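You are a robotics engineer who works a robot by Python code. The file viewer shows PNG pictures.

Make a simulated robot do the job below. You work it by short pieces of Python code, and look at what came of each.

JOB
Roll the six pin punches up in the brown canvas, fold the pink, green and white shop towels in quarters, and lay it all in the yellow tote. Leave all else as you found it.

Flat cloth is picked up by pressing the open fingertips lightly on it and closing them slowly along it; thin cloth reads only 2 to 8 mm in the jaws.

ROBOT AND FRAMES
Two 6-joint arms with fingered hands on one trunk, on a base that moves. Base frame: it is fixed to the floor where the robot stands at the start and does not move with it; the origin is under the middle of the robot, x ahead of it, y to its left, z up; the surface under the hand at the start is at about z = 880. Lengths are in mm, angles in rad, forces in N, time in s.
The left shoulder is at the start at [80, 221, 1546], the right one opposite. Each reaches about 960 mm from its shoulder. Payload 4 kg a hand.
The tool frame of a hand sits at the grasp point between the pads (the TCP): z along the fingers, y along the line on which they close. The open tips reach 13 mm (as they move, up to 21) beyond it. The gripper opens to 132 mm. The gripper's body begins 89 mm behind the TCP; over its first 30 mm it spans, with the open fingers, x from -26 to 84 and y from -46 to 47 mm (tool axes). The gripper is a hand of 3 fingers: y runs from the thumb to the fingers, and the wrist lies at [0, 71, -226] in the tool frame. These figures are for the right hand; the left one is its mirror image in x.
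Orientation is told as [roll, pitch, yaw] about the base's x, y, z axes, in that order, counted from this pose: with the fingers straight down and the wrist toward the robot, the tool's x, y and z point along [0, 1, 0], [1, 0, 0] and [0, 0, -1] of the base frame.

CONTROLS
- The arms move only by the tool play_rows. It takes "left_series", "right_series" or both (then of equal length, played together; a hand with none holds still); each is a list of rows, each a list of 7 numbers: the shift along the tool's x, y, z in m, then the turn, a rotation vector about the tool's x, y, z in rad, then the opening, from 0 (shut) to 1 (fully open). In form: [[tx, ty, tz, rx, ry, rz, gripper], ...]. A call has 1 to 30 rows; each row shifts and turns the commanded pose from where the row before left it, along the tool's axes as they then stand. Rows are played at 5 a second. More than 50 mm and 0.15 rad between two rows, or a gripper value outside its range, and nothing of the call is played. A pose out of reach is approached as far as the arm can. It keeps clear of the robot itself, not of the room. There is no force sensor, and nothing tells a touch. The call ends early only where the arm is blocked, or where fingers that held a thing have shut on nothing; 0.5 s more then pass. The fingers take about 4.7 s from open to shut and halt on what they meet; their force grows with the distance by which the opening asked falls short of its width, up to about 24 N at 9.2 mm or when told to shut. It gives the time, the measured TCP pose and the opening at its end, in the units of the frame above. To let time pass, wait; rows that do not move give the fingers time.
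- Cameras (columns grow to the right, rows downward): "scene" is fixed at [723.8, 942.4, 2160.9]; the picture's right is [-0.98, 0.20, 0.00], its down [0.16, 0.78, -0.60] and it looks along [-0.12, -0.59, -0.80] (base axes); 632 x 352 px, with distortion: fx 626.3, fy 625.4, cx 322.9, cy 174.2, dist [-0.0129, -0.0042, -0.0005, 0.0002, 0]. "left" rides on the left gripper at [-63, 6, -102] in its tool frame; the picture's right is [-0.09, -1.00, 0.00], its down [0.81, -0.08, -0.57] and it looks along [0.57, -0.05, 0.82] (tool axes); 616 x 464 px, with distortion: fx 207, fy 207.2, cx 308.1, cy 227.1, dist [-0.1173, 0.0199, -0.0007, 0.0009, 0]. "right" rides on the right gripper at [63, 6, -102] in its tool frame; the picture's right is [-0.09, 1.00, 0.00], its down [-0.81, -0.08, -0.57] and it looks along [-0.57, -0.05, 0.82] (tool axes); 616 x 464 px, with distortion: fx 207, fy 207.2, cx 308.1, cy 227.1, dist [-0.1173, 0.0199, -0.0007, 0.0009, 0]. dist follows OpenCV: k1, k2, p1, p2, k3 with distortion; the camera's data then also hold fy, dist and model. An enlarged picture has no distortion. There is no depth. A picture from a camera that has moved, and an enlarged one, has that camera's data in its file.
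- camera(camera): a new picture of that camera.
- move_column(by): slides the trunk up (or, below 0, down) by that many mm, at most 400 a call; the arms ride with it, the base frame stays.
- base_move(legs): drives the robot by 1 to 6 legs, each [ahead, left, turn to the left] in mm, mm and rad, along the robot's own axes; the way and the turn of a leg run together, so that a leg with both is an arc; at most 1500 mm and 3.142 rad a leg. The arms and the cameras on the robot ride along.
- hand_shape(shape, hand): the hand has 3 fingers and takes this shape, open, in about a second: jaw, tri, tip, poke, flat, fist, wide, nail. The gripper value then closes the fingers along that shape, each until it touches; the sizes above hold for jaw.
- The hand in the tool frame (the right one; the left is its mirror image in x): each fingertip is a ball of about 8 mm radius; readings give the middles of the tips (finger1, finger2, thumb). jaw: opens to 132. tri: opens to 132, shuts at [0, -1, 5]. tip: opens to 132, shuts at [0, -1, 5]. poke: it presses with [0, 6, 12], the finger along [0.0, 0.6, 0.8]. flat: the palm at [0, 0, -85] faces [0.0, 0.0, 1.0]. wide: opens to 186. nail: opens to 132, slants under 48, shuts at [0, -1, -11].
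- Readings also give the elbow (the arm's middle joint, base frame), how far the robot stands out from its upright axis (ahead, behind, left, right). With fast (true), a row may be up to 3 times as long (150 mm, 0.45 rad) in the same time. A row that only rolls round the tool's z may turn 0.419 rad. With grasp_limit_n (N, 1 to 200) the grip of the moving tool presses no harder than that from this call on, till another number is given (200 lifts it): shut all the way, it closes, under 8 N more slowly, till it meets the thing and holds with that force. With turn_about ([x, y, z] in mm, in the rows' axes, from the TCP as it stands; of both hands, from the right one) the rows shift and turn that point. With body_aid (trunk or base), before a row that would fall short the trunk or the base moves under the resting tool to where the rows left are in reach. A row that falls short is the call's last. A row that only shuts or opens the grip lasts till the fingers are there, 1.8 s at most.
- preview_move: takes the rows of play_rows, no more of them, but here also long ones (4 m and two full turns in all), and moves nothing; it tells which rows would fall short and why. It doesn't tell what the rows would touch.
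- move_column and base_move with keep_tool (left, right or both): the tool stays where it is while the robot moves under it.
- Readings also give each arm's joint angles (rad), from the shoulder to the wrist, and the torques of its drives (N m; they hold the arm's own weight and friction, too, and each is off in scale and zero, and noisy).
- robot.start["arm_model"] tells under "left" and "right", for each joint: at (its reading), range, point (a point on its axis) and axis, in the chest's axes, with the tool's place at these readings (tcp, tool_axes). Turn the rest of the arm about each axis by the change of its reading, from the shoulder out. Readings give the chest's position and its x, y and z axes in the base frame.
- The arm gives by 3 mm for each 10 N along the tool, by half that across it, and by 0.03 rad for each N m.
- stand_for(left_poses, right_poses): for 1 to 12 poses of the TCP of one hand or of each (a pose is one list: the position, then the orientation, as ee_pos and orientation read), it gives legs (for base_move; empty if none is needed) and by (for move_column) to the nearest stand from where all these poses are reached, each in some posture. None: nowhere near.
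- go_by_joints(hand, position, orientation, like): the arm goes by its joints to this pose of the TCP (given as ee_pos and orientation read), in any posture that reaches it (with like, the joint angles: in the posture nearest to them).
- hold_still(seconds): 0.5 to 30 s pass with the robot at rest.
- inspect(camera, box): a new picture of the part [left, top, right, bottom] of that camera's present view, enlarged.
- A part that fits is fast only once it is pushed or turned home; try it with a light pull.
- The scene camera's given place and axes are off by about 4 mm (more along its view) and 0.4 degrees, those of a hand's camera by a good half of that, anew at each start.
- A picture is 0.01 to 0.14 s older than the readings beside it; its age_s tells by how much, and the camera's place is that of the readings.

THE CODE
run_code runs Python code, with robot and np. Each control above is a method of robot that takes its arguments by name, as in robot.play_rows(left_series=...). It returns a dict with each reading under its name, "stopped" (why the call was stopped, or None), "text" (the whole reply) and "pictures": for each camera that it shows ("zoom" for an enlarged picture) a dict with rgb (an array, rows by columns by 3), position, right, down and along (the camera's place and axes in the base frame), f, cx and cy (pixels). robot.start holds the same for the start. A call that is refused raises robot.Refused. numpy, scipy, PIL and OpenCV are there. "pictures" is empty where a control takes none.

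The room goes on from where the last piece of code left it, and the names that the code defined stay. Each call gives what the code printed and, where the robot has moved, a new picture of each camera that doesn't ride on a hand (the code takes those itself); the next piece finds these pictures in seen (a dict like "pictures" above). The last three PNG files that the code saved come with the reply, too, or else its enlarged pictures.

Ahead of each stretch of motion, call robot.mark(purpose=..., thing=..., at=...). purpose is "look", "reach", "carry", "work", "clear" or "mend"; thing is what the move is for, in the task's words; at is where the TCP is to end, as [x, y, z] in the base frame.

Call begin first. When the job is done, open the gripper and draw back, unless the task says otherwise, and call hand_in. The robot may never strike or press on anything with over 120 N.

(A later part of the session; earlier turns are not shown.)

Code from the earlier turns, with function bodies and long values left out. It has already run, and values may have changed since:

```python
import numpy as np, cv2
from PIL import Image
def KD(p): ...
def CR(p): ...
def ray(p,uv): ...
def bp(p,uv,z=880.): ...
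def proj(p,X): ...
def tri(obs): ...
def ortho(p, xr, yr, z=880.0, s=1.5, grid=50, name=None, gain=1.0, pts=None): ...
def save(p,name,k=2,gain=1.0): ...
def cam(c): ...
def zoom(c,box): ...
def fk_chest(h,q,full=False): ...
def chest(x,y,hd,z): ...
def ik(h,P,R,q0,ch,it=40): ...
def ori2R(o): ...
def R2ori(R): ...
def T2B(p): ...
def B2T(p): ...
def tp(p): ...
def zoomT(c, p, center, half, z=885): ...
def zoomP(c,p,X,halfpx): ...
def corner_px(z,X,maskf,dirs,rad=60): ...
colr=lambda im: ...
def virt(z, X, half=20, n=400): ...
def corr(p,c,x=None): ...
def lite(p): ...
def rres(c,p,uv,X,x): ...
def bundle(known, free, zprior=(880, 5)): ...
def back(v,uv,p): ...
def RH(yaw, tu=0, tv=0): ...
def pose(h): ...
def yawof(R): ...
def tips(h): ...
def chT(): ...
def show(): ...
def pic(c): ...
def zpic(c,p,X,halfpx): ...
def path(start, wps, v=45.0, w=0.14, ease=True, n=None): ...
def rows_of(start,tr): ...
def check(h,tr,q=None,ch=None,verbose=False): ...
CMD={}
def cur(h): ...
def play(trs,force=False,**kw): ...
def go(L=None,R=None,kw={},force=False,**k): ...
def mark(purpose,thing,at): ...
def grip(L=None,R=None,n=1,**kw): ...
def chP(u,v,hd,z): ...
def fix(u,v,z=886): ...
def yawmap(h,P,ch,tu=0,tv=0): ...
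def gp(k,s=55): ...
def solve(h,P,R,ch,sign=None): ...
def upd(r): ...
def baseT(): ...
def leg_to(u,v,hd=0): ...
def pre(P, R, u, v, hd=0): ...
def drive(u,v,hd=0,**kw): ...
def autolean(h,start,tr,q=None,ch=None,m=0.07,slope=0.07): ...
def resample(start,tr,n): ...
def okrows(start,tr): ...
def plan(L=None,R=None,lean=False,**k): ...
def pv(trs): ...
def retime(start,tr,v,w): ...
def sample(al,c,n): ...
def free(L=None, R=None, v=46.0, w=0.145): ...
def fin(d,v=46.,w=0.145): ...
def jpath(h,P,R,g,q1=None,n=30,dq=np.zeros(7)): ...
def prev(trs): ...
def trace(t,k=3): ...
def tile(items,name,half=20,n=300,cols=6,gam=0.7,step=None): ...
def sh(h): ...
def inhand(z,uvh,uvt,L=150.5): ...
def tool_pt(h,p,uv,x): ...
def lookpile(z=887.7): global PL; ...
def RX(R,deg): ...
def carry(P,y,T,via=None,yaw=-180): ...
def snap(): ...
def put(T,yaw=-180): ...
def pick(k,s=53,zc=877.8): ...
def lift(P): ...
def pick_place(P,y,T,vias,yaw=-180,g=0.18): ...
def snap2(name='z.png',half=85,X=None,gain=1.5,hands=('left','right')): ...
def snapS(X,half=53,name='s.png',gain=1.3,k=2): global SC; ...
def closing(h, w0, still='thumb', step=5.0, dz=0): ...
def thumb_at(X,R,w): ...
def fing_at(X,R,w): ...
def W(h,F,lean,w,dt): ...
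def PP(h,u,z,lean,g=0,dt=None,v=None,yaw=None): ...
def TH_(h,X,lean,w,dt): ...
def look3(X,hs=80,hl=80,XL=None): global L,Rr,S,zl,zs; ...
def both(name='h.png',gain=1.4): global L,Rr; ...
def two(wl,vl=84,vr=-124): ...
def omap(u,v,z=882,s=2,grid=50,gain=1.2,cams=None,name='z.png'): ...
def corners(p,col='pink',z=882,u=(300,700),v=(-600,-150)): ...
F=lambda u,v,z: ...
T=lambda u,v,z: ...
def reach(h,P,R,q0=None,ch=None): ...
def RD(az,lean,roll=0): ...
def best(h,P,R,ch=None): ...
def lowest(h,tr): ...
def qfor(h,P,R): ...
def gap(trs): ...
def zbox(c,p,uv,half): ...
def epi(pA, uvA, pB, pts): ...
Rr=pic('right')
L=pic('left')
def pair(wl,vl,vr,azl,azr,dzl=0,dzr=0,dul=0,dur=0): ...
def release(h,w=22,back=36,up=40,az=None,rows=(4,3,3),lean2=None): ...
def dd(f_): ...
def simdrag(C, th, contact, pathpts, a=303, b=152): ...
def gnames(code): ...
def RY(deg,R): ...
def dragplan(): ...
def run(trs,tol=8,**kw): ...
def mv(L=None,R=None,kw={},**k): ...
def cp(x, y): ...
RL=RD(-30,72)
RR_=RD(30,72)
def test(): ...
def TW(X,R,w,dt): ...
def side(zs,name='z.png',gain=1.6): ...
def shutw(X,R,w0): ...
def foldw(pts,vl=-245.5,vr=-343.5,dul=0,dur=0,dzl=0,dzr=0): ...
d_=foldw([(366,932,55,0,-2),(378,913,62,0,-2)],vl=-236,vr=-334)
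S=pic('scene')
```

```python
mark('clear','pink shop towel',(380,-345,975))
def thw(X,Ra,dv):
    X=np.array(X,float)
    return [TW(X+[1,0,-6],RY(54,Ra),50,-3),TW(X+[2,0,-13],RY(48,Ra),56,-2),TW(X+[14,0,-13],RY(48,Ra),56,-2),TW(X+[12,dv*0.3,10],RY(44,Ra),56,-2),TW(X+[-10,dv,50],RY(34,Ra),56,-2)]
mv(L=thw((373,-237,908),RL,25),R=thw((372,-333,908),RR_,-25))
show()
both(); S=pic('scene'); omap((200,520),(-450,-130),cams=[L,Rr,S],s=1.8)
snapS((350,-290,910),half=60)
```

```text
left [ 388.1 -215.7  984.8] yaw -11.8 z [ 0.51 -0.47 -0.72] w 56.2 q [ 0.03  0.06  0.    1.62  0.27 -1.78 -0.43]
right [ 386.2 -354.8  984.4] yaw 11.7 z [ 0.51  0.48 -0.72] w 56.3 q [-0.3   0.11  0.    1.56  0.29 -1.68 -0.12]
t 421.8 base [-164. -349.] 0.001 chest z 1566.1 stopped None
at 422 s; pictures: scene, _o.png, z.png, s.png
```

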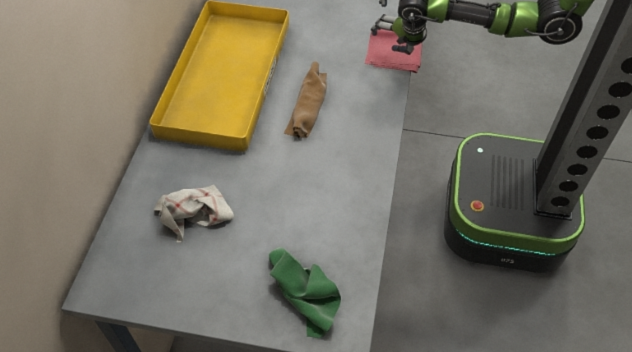

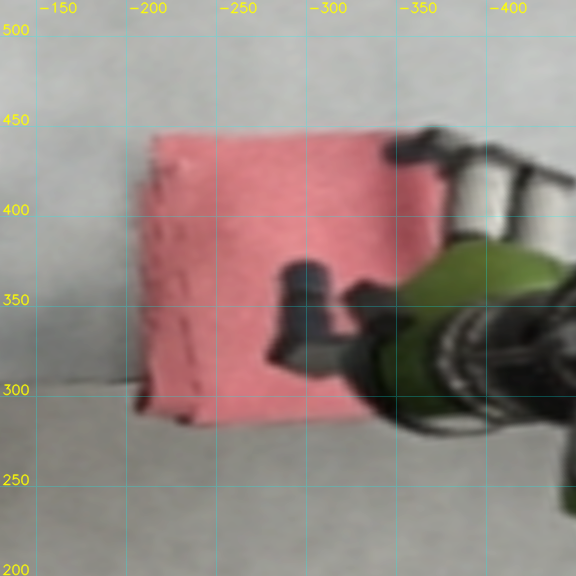

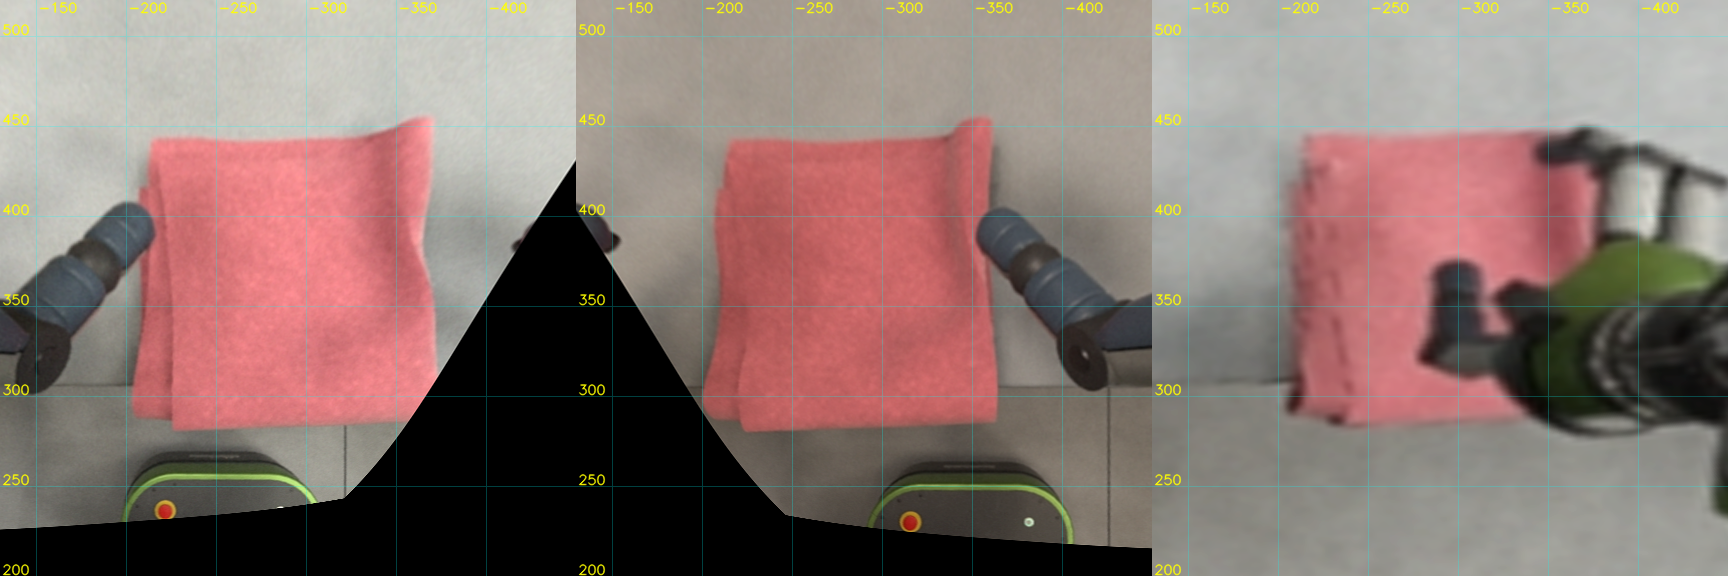

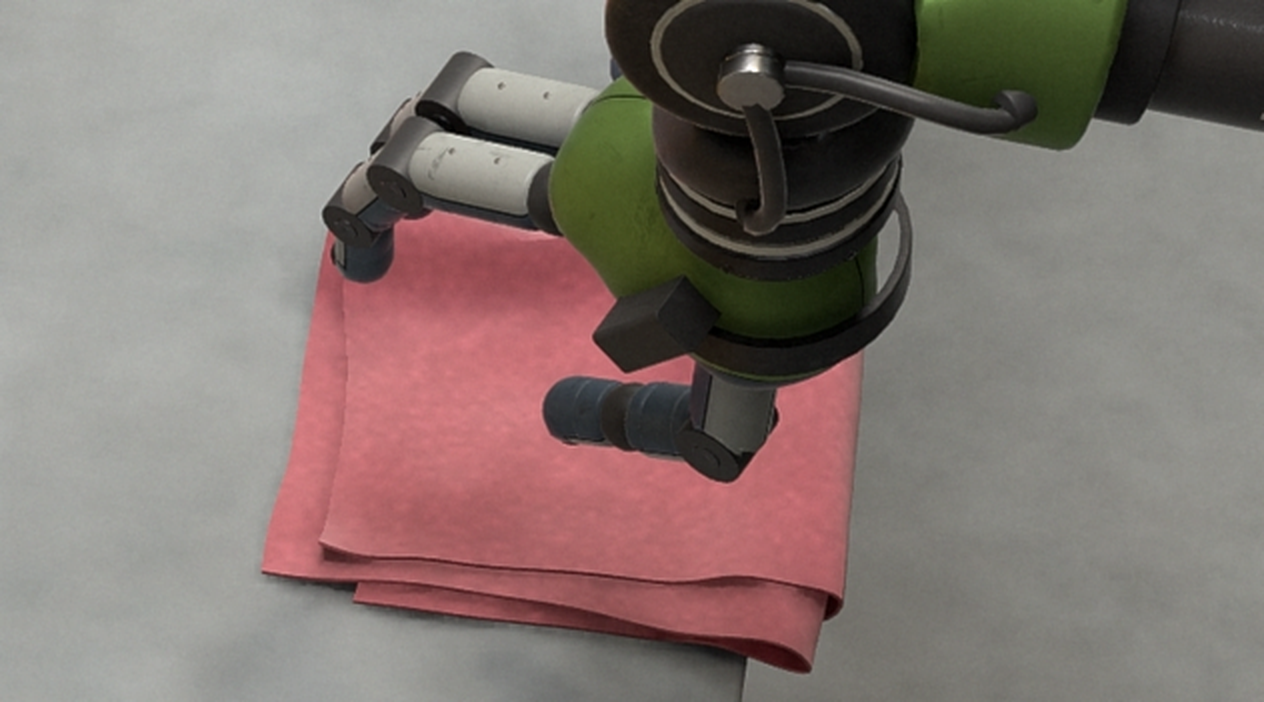

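```python
S=pic('scene')
zg=zpic('scene',S,(480,545,890),56); zw=zpic('scene',S,(780,385,890),56)
save(zg,'g.png',k=2,gain=1.5); save(zw,'w.png',k=2,gain=1.1)
omap((340,640),(400,700),z=885,cams=[zg],s=3,gain=1.5)
```

```text
at 422 s; pictures: w.png, _o.png, z.png
```

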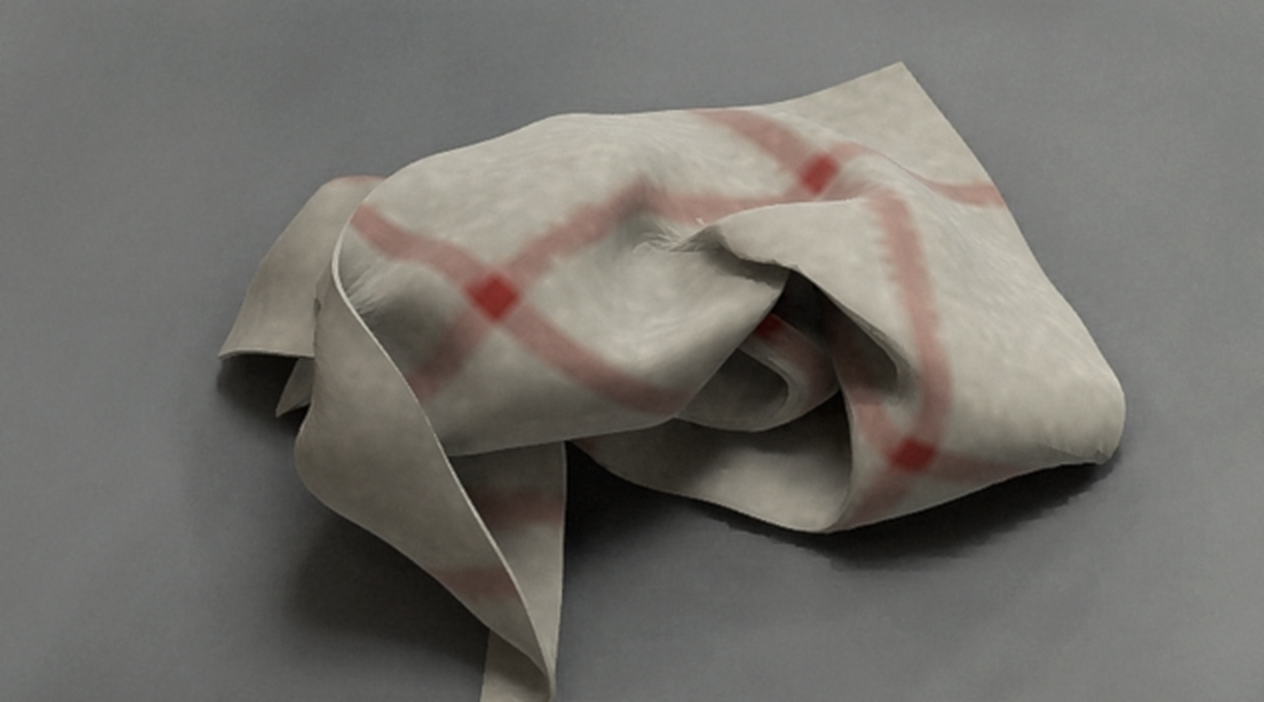

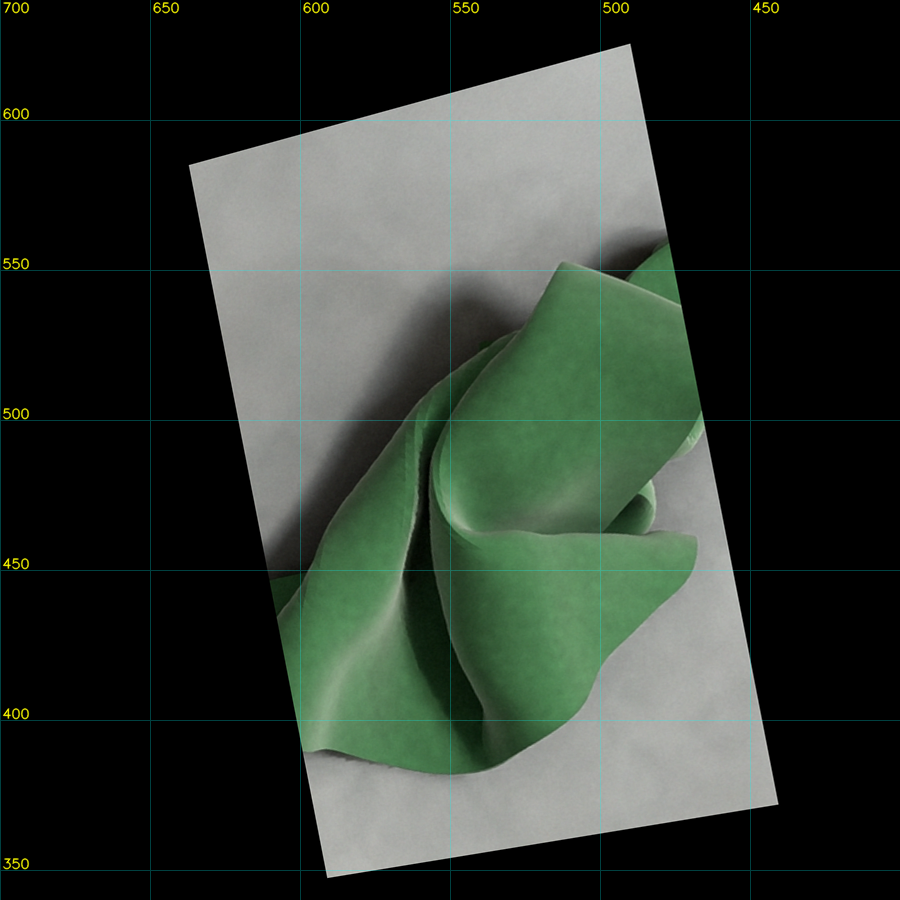

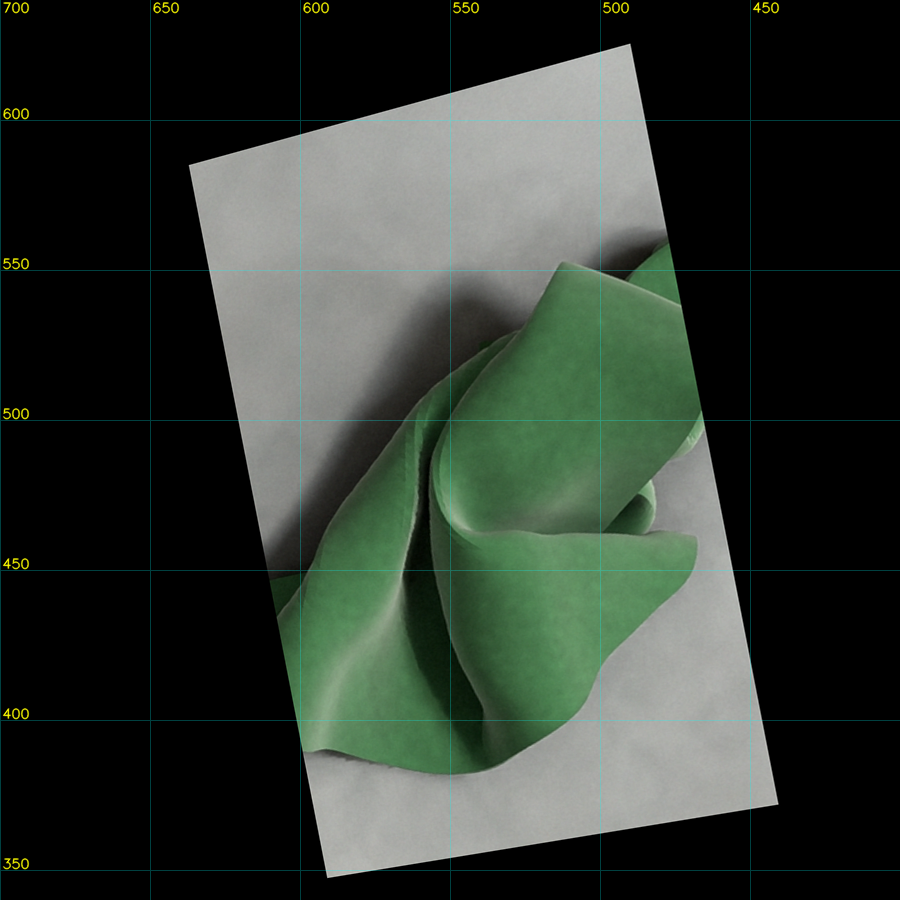

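```python
mark('reach','green shop towel',(410,420,985))
drive(-140,420,0); CMD.clear()
show()
both(); S=pic('scene'); omap((340,640),(400,700),z=885,cams=[L,Rr,S],s=2,gain=1.5)
snapS((480,545,890),half=75,gain=1.6)
```

```text
left [413.1 555.9 984.2] yaw -11.8 z [ 0.51 -0.48 -0.72] w 56.2 q [ 0.03  0.06  0.    1.62  0.27 -1.78 -0.43]
right [411.3 417.6 984.4] yaw 11.8 z [ 0.51  0.47 -0.72] w 56.3 q [-0.29  0.11  0.    1.56  0.29 -1.68 -0.12]
t 426.0 base [-138.  422.] -0.003 chest z 1566.1 stopped None
at 426 s; pictures: scene, _o.png, z.png, s.png
```

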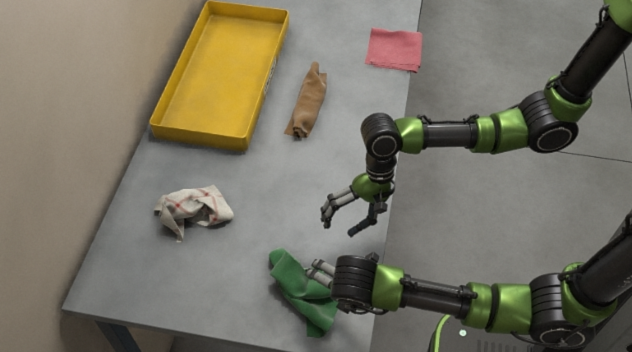

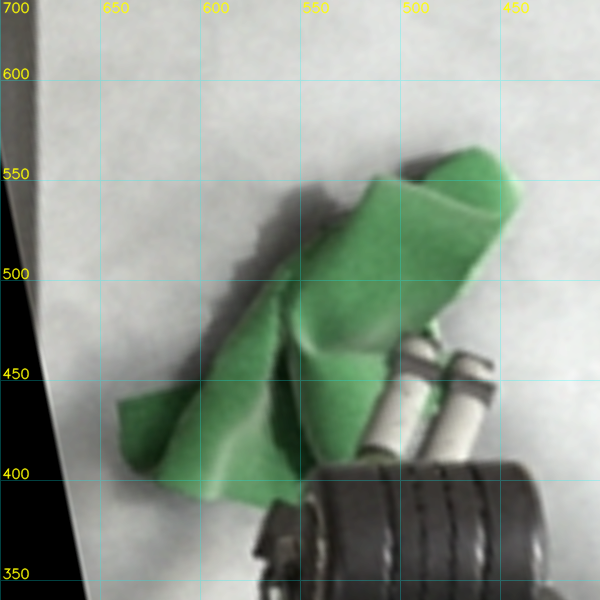

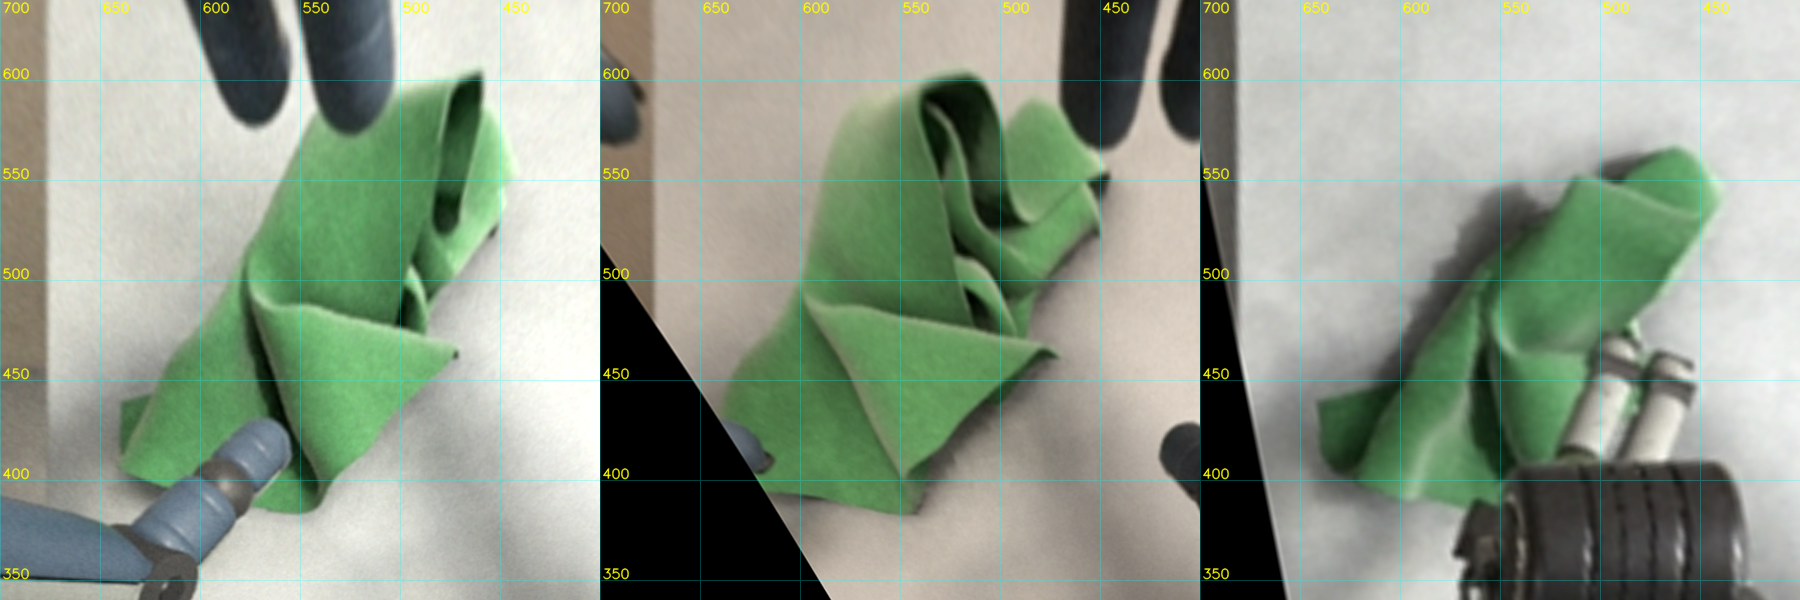

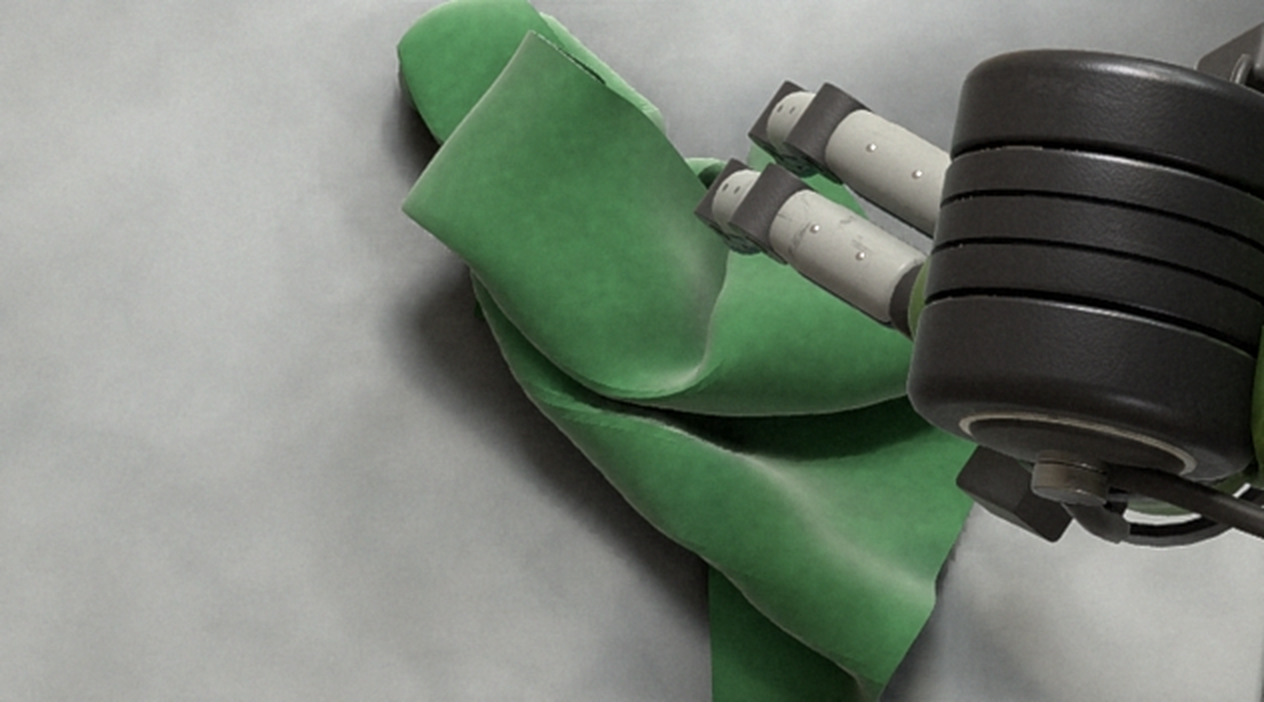

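```python
za=zpic('left',L,(490,520,895),100); zb=zpic('right',Rr,(490,520,895),95)
def rot(z_,k): return np.rot90(z_['rgb'],k)
Image.fromarray(np.clip(rot(za,-1)*1.5,0,255).astype(np.uint8)).resize((928,1232),Image.LANCZOS).save('a.png')
Image.fromarray(np.clip(rot(zb,1)*1.7,0,255).astype(np.uint8)).resize((928,1232),Image.LANCZOS).save('b.png')
```

```text
at 426 s; pictures: a.png, b.png
```

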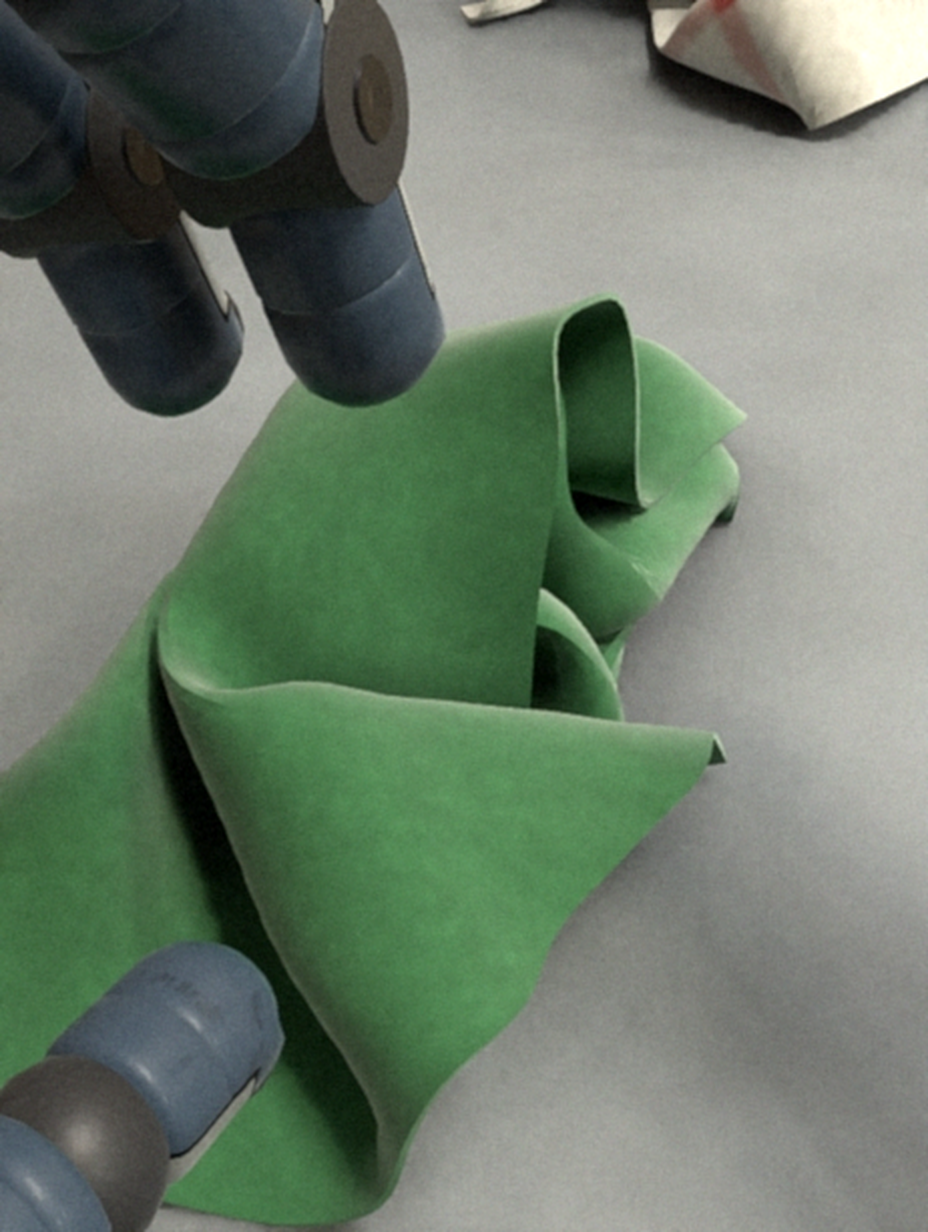

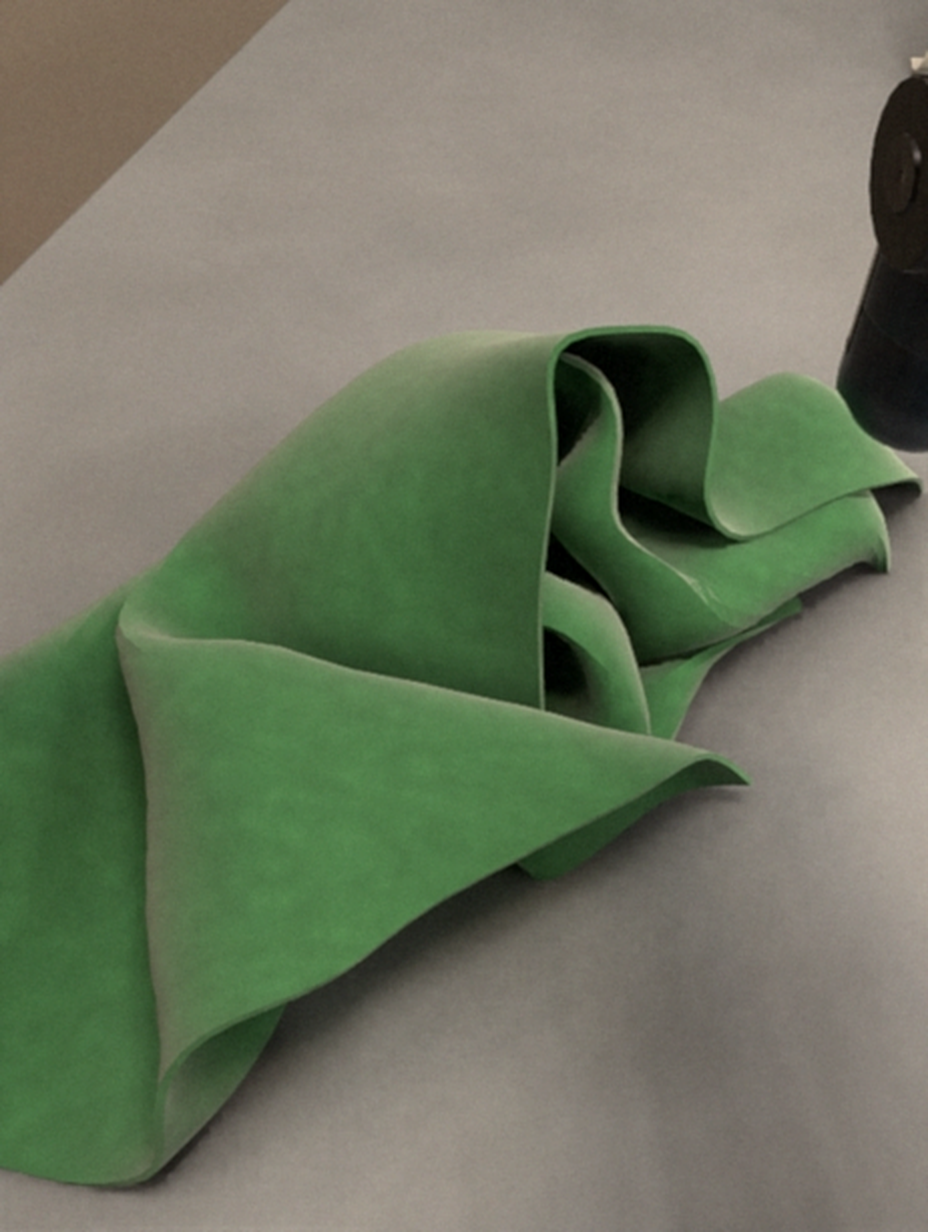

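```python
def A_(x,y): return (za,(y/2-0.25,463-(x/2-0.25)))
def B_(x,y): return (zb,(615-(y/2-0.25),x/2-0.25))
def t2(a,b,n=''):
    X,e=tri([A_(*a),B_(*b)]); print(n,X.round(1),round(float(e[0]),1)); return X
def match(a,poly,n=''):
    # point a in left picture against a polyline in right picture
    poly=np.array(poly,float); bst=None
    for i in range(len(poly)-1):
        for t in np.linspace(0,1,25):
            b=poly[i]*(1-t)+poly[i+1]*t; X,e=tri([A_(*a),B_(*b)])
            if bst is None or e[0]<bst[1]: bst=(X,e[0],b)
    print(n,bst[0].round(1),round(float(bst[1]),1),bst[2].round()); return bst[0]
t2((725,762),(748,783),'A tip'); t2((716,734),(705,755),'A ridge')
hem=[(705,757),(620,810),(520,862),(440,908),(350,965),(290,1000),(200,1040),(165,1080)]
for a in ((690,790),(640,845),(590,893),(550,950),(520,1015)): match(a,hem,'hemAD')
t2((746,417),(918,482),'B tip'); t2((645,505),(735,540),'valley'); t2((610,297),(690,335),'loop'); t2((557,325),(555,350),'loop2')
hem=[(918,482),(870,490),(800,515),(740,540)]
for a in ((720,442),(690,472)): match(a,hem,'hemBA')
t2((735,518),(887,572),'low')
```

```text
A tip [463.8 470.1 880.9] 0.5
A ridge [460.2 475.8 895.7] 0.3
hemAD [445.6 485.  900.9] 0.1 [631. 803.]
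hemAD [435.1 495.7 902.2] 0.1 [549. 847.]
hemAD [427.2 505.1 901.7] 0.1 [477. 887.]
hemAD [417.3 513.3 903.3] 0.0 [399. 934.]
hemAD [405.1 520.4 908.6] 0.0 [305. 991.]
B tip [549.6 443.9 888.9] 0.3
valley [508.7 478.2 905.1] 0.1
loop [527.5 486.2 940.9] 0.4
loop2 [503.1 501.8 953.5] 0.2
hemBA [527.5 458.4 902.1] 0.0 [844. 499.]
hemBA [515.8 468.  905.7] 0.0 [790. 519.]
low [529.2 449.4 877.7] 0.2
at 426 s; pictures: none, as the robot has not moved
```

```python
print(bp(*B_(545,878),882).round(),bp(*B_(640,818),882).round())
Rg=RD(60,42)
mark('reach','green shop towel',thumb_at((456,489,891),Rg,28))
wr=[TW((415,430,925),RD(42,42),38,-3),TW((438,458,892),Rg,28,-3)]
wl=[((405,620,1000),RD(-33,58),0.33,-3),((395,665,1010),RD(-38,72),0.28,-3)]
trs=plan(L=wl,R=wr); print(gap(trs),len(trs['left']))
run(trs); show(); print(tips('right').round(1))
both()
za=zpic('left',L,(455,485,895),45); zb=zpic('right',Rr,(455,485,895),70)
Image.fromarray(np.clip(np.hstack([rot(za,-1)*1.5,rot(zb,1)*1.7]),0,255).astype(np.uint8)).resize((1392,924),Image.LANCZOS).save('a.png')
```

```text
[440. 502. 882.] [454. 489. 882.]
92 6
left [ 396.3  663.4 1010.1] yaw -38.0 z [ 0.75 -0.58 -0.31] w 36.6 q [ 0.45 -0.14  0.    1.7   0.51 -1.32 -1.18]
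right [446.5 469.  909.9] yaw 60.0 z [ 0.33  0.58 -0.74] w 27.4 q [-0.39  0.33  0.    1.06  0.02 -1.36 -0.66]
t 428.5 base [-139.  421.] -0.003 chest z 1566.1 stopped None
[[445.3 491.4 919.9]
 [466.  479.2 921.2]
 [438.3 457.  891.4]]
at 429 s; pictures: scene, h.png, a.png
```

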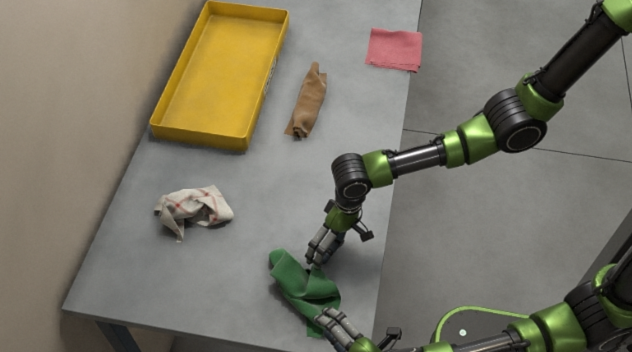

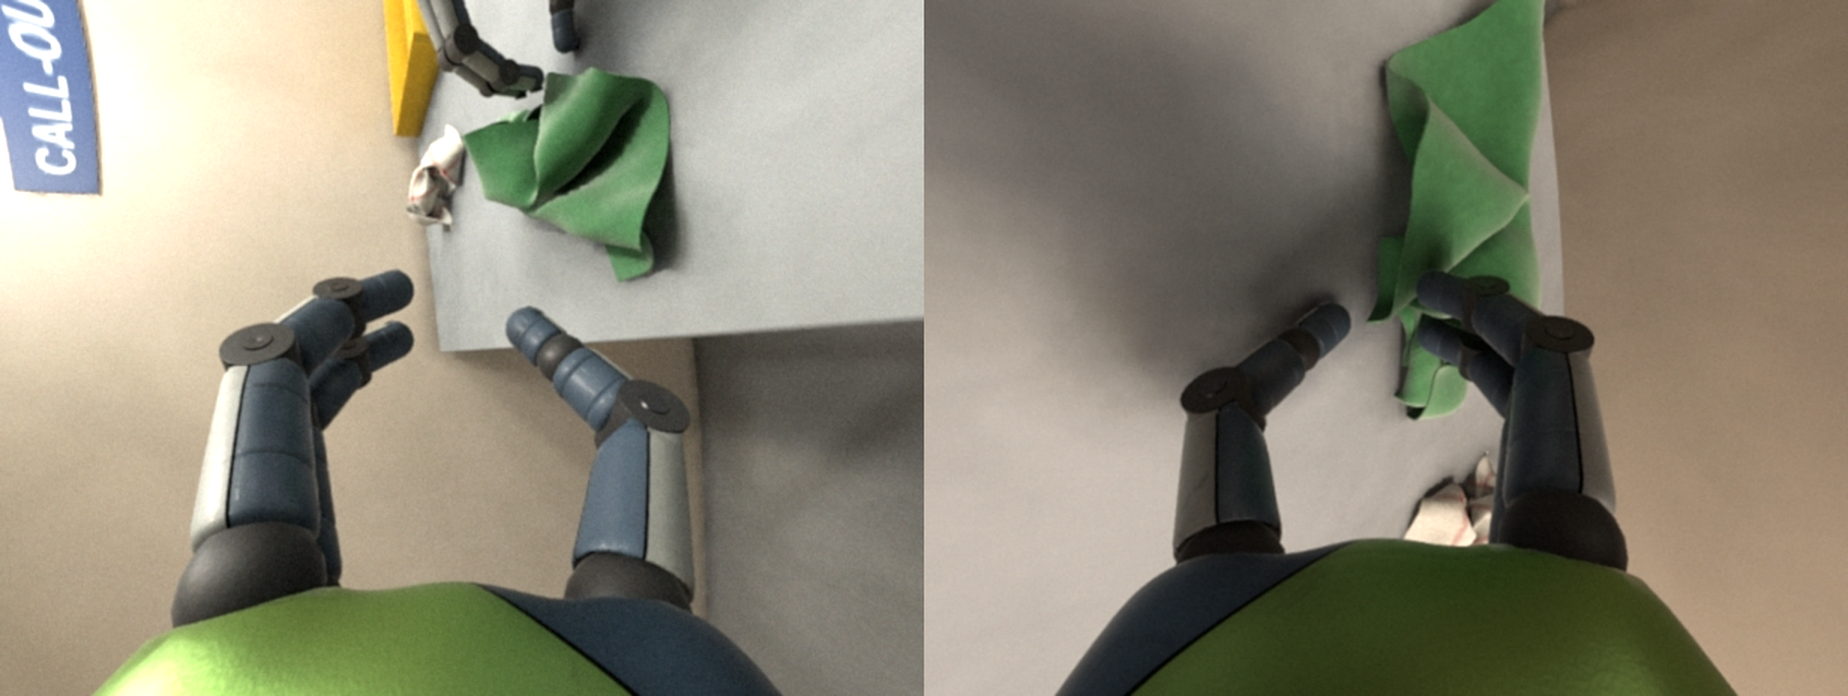

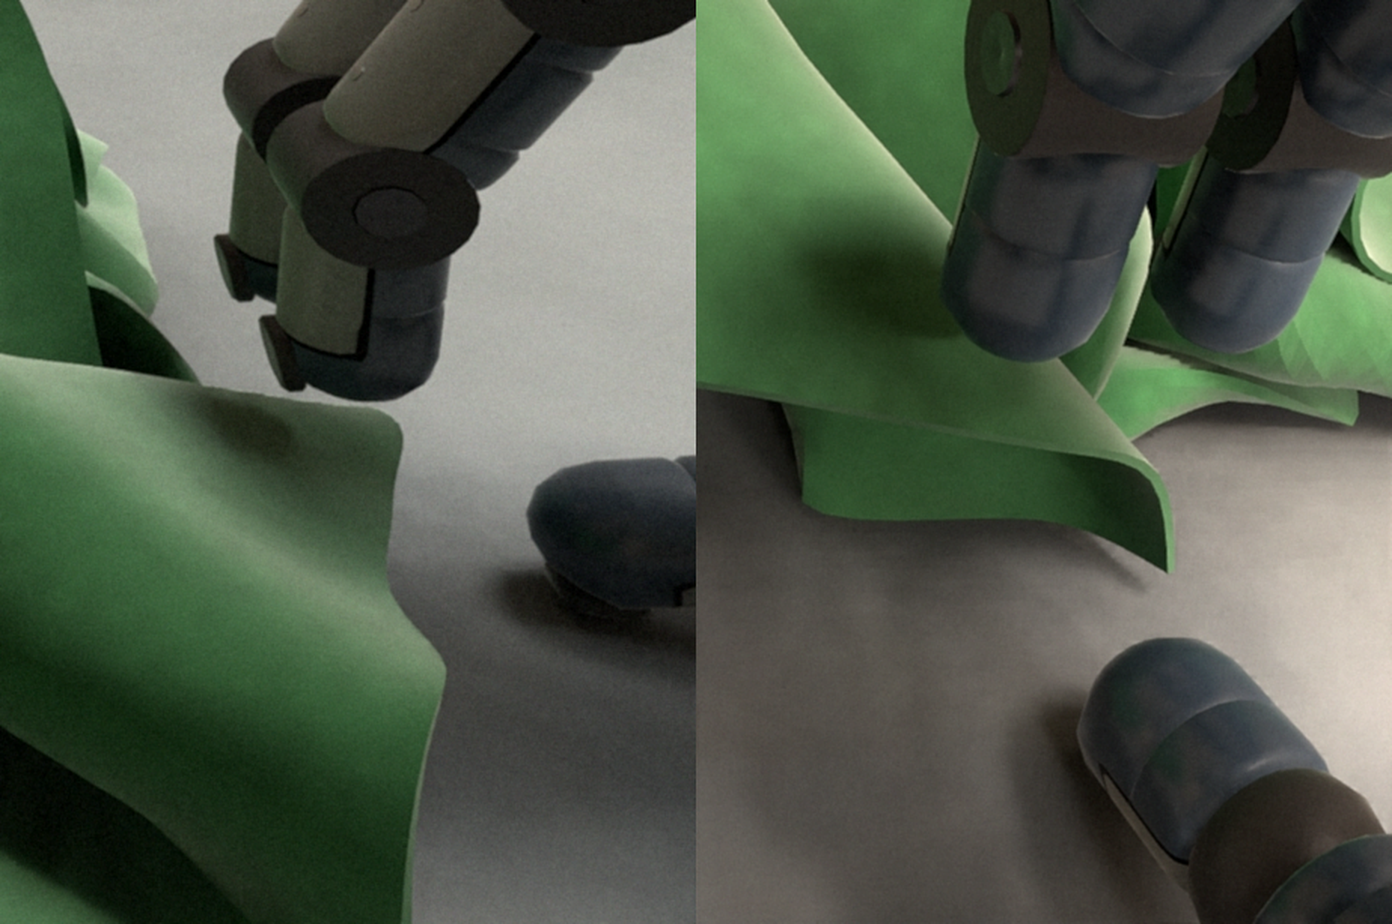

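```python
Rg2=RD(60,44)
mv(R=[TW((448,477,891.5),Rg,34,-2),TW((456,489,895),Rg2,32,-2)]+shutw((457,490,900),Rg2,30))
show(); print(tips('right').round(1))
both()
za=zpic('left',L,(460,490,905),45); zb=zpic('right',Rr,(460,490,905),80)
def duo(za,zb,name='a.png'): Image.fromarray(np.clip(np.hstack([rot(za,-1)*1.5,rot(zb,1)*1.7]),0,255).astype(np.uint8)).resize((1392,924),Image.LANCZOS).save(name)
duo(za,zb)
```

```text
left [ 396.5  662.7 1009.3] yaw -37.9 z [ 0.75 -0.58 -0.31] w 36.6 q [ 0.45 -0.14  0.    1.7   0.51 -1.31 -1.17]
right [460.8 492.7 910.5] yaw 60.1 z [ 0.35  0.6  -0.72] w 0.0 q [-0.42  0.39  0.    0.96  0.04 -1.3  -0.64]
t 432.0 base [-139.  421.] -0.003 chest z 1566.1 stopped None
[[454.3 506.  909.9]
 [475.1 493.2 909.7]
 [460.7 493.8 904.5]]
at 432 s; pictures: scene, h.png, a.png
```

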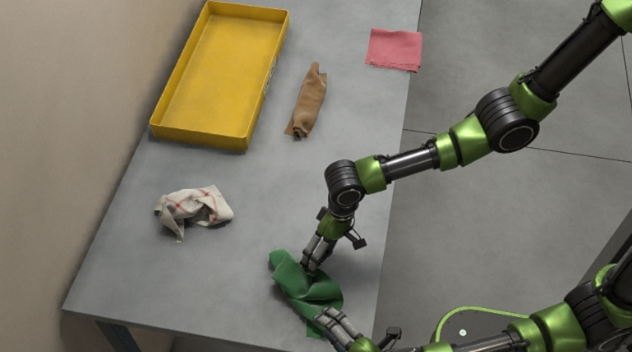

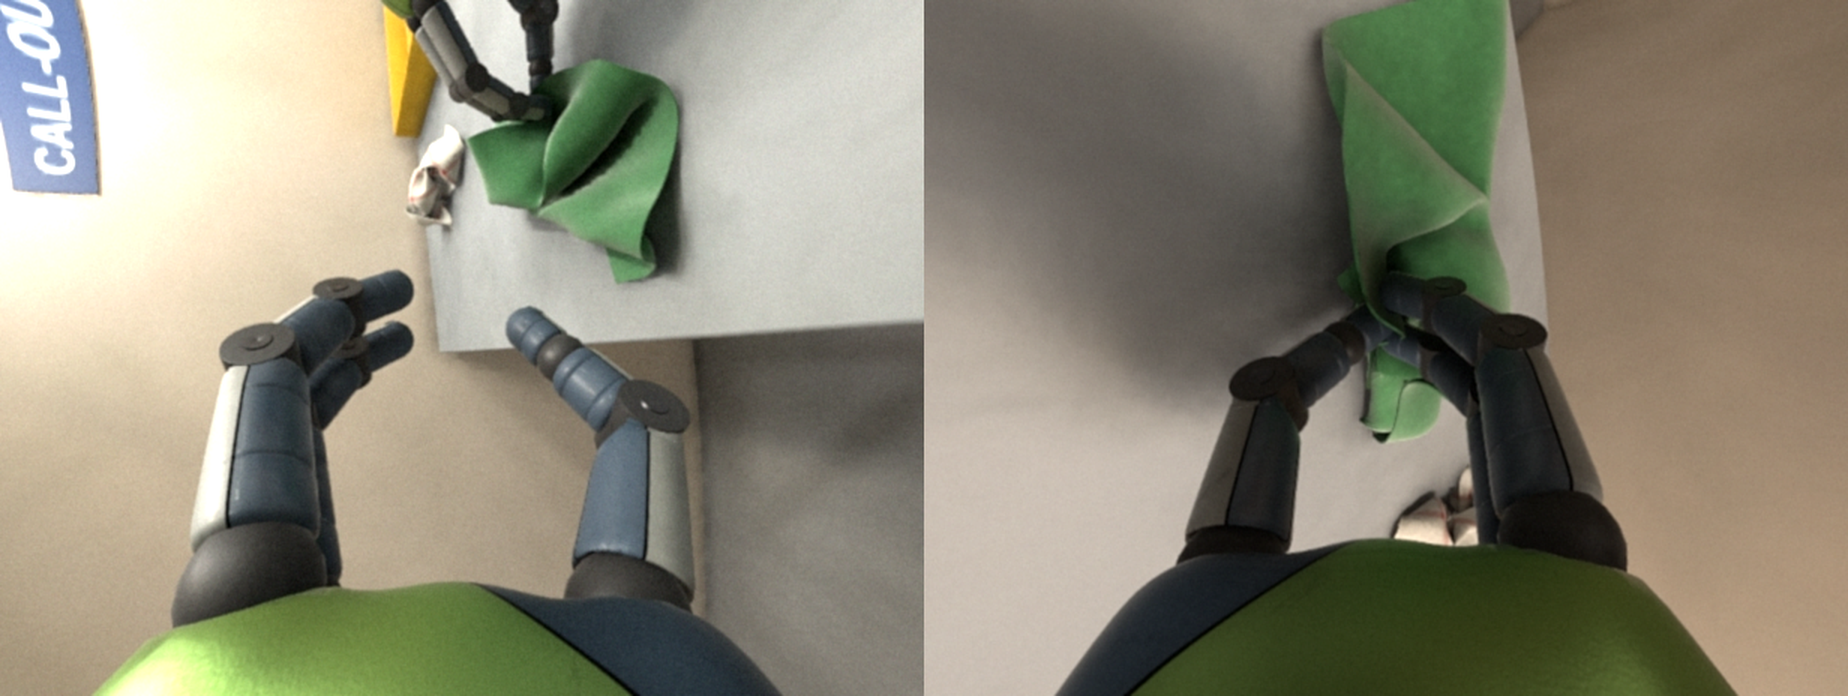

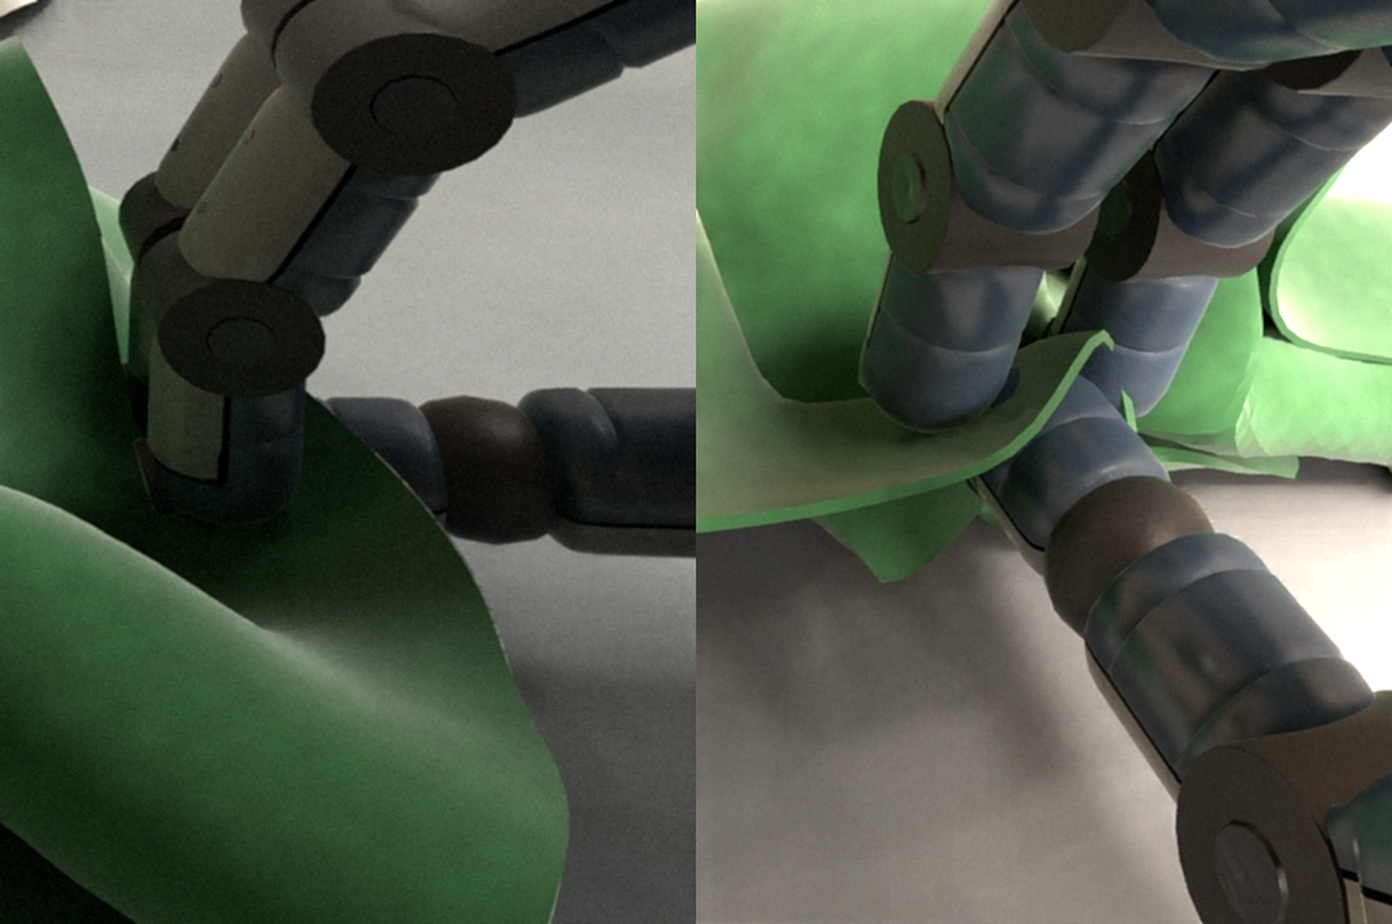

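```python
Ph=np.array([450,385,1305.]); Rh=RD(22,88)
mark('work','green shop towel',Ph)
trs=plan(R=[((460,485,960),RD(56,48),0,30),((452,440,1120),RD(42,68),0),(Ph,Rh,0)])
print(check('right',trs['right']),len(trs['right']))
run(trs); upd(robot.hold_still(seconds=1.5)); show()
both(); snapS((470,420,1080),half=130,gain=1.5)
```

```text
{'err': np.float64(0.0), 'jump': np.float64(0.19), 'margin': np.float64(0.28), 'q': array([-0.34, -0.01,  0.  ,  2.29,  0.04, -1.44, -0.04])} 10
left [ 396.4  662.6 1009.7] yaw -38.0 z [ 0.75 -0.58 -0.31] w 36.6 q [ 0.45 -0.13  0.    1.69  0.51 -1.31 -1.17]
right [ 451.   382.5 1305.2] yaw 15.9 z [ 0.93  0.38 -0.03] w 0.0 q [-0.33 -0.02  0.    2.3   0.05 -1.44 -0.04]
t 436.1 base [-139.  421.] -0.003 chest z 1566.1 stopped None
at 437 s; pictures: scene, h.png, s.png
```

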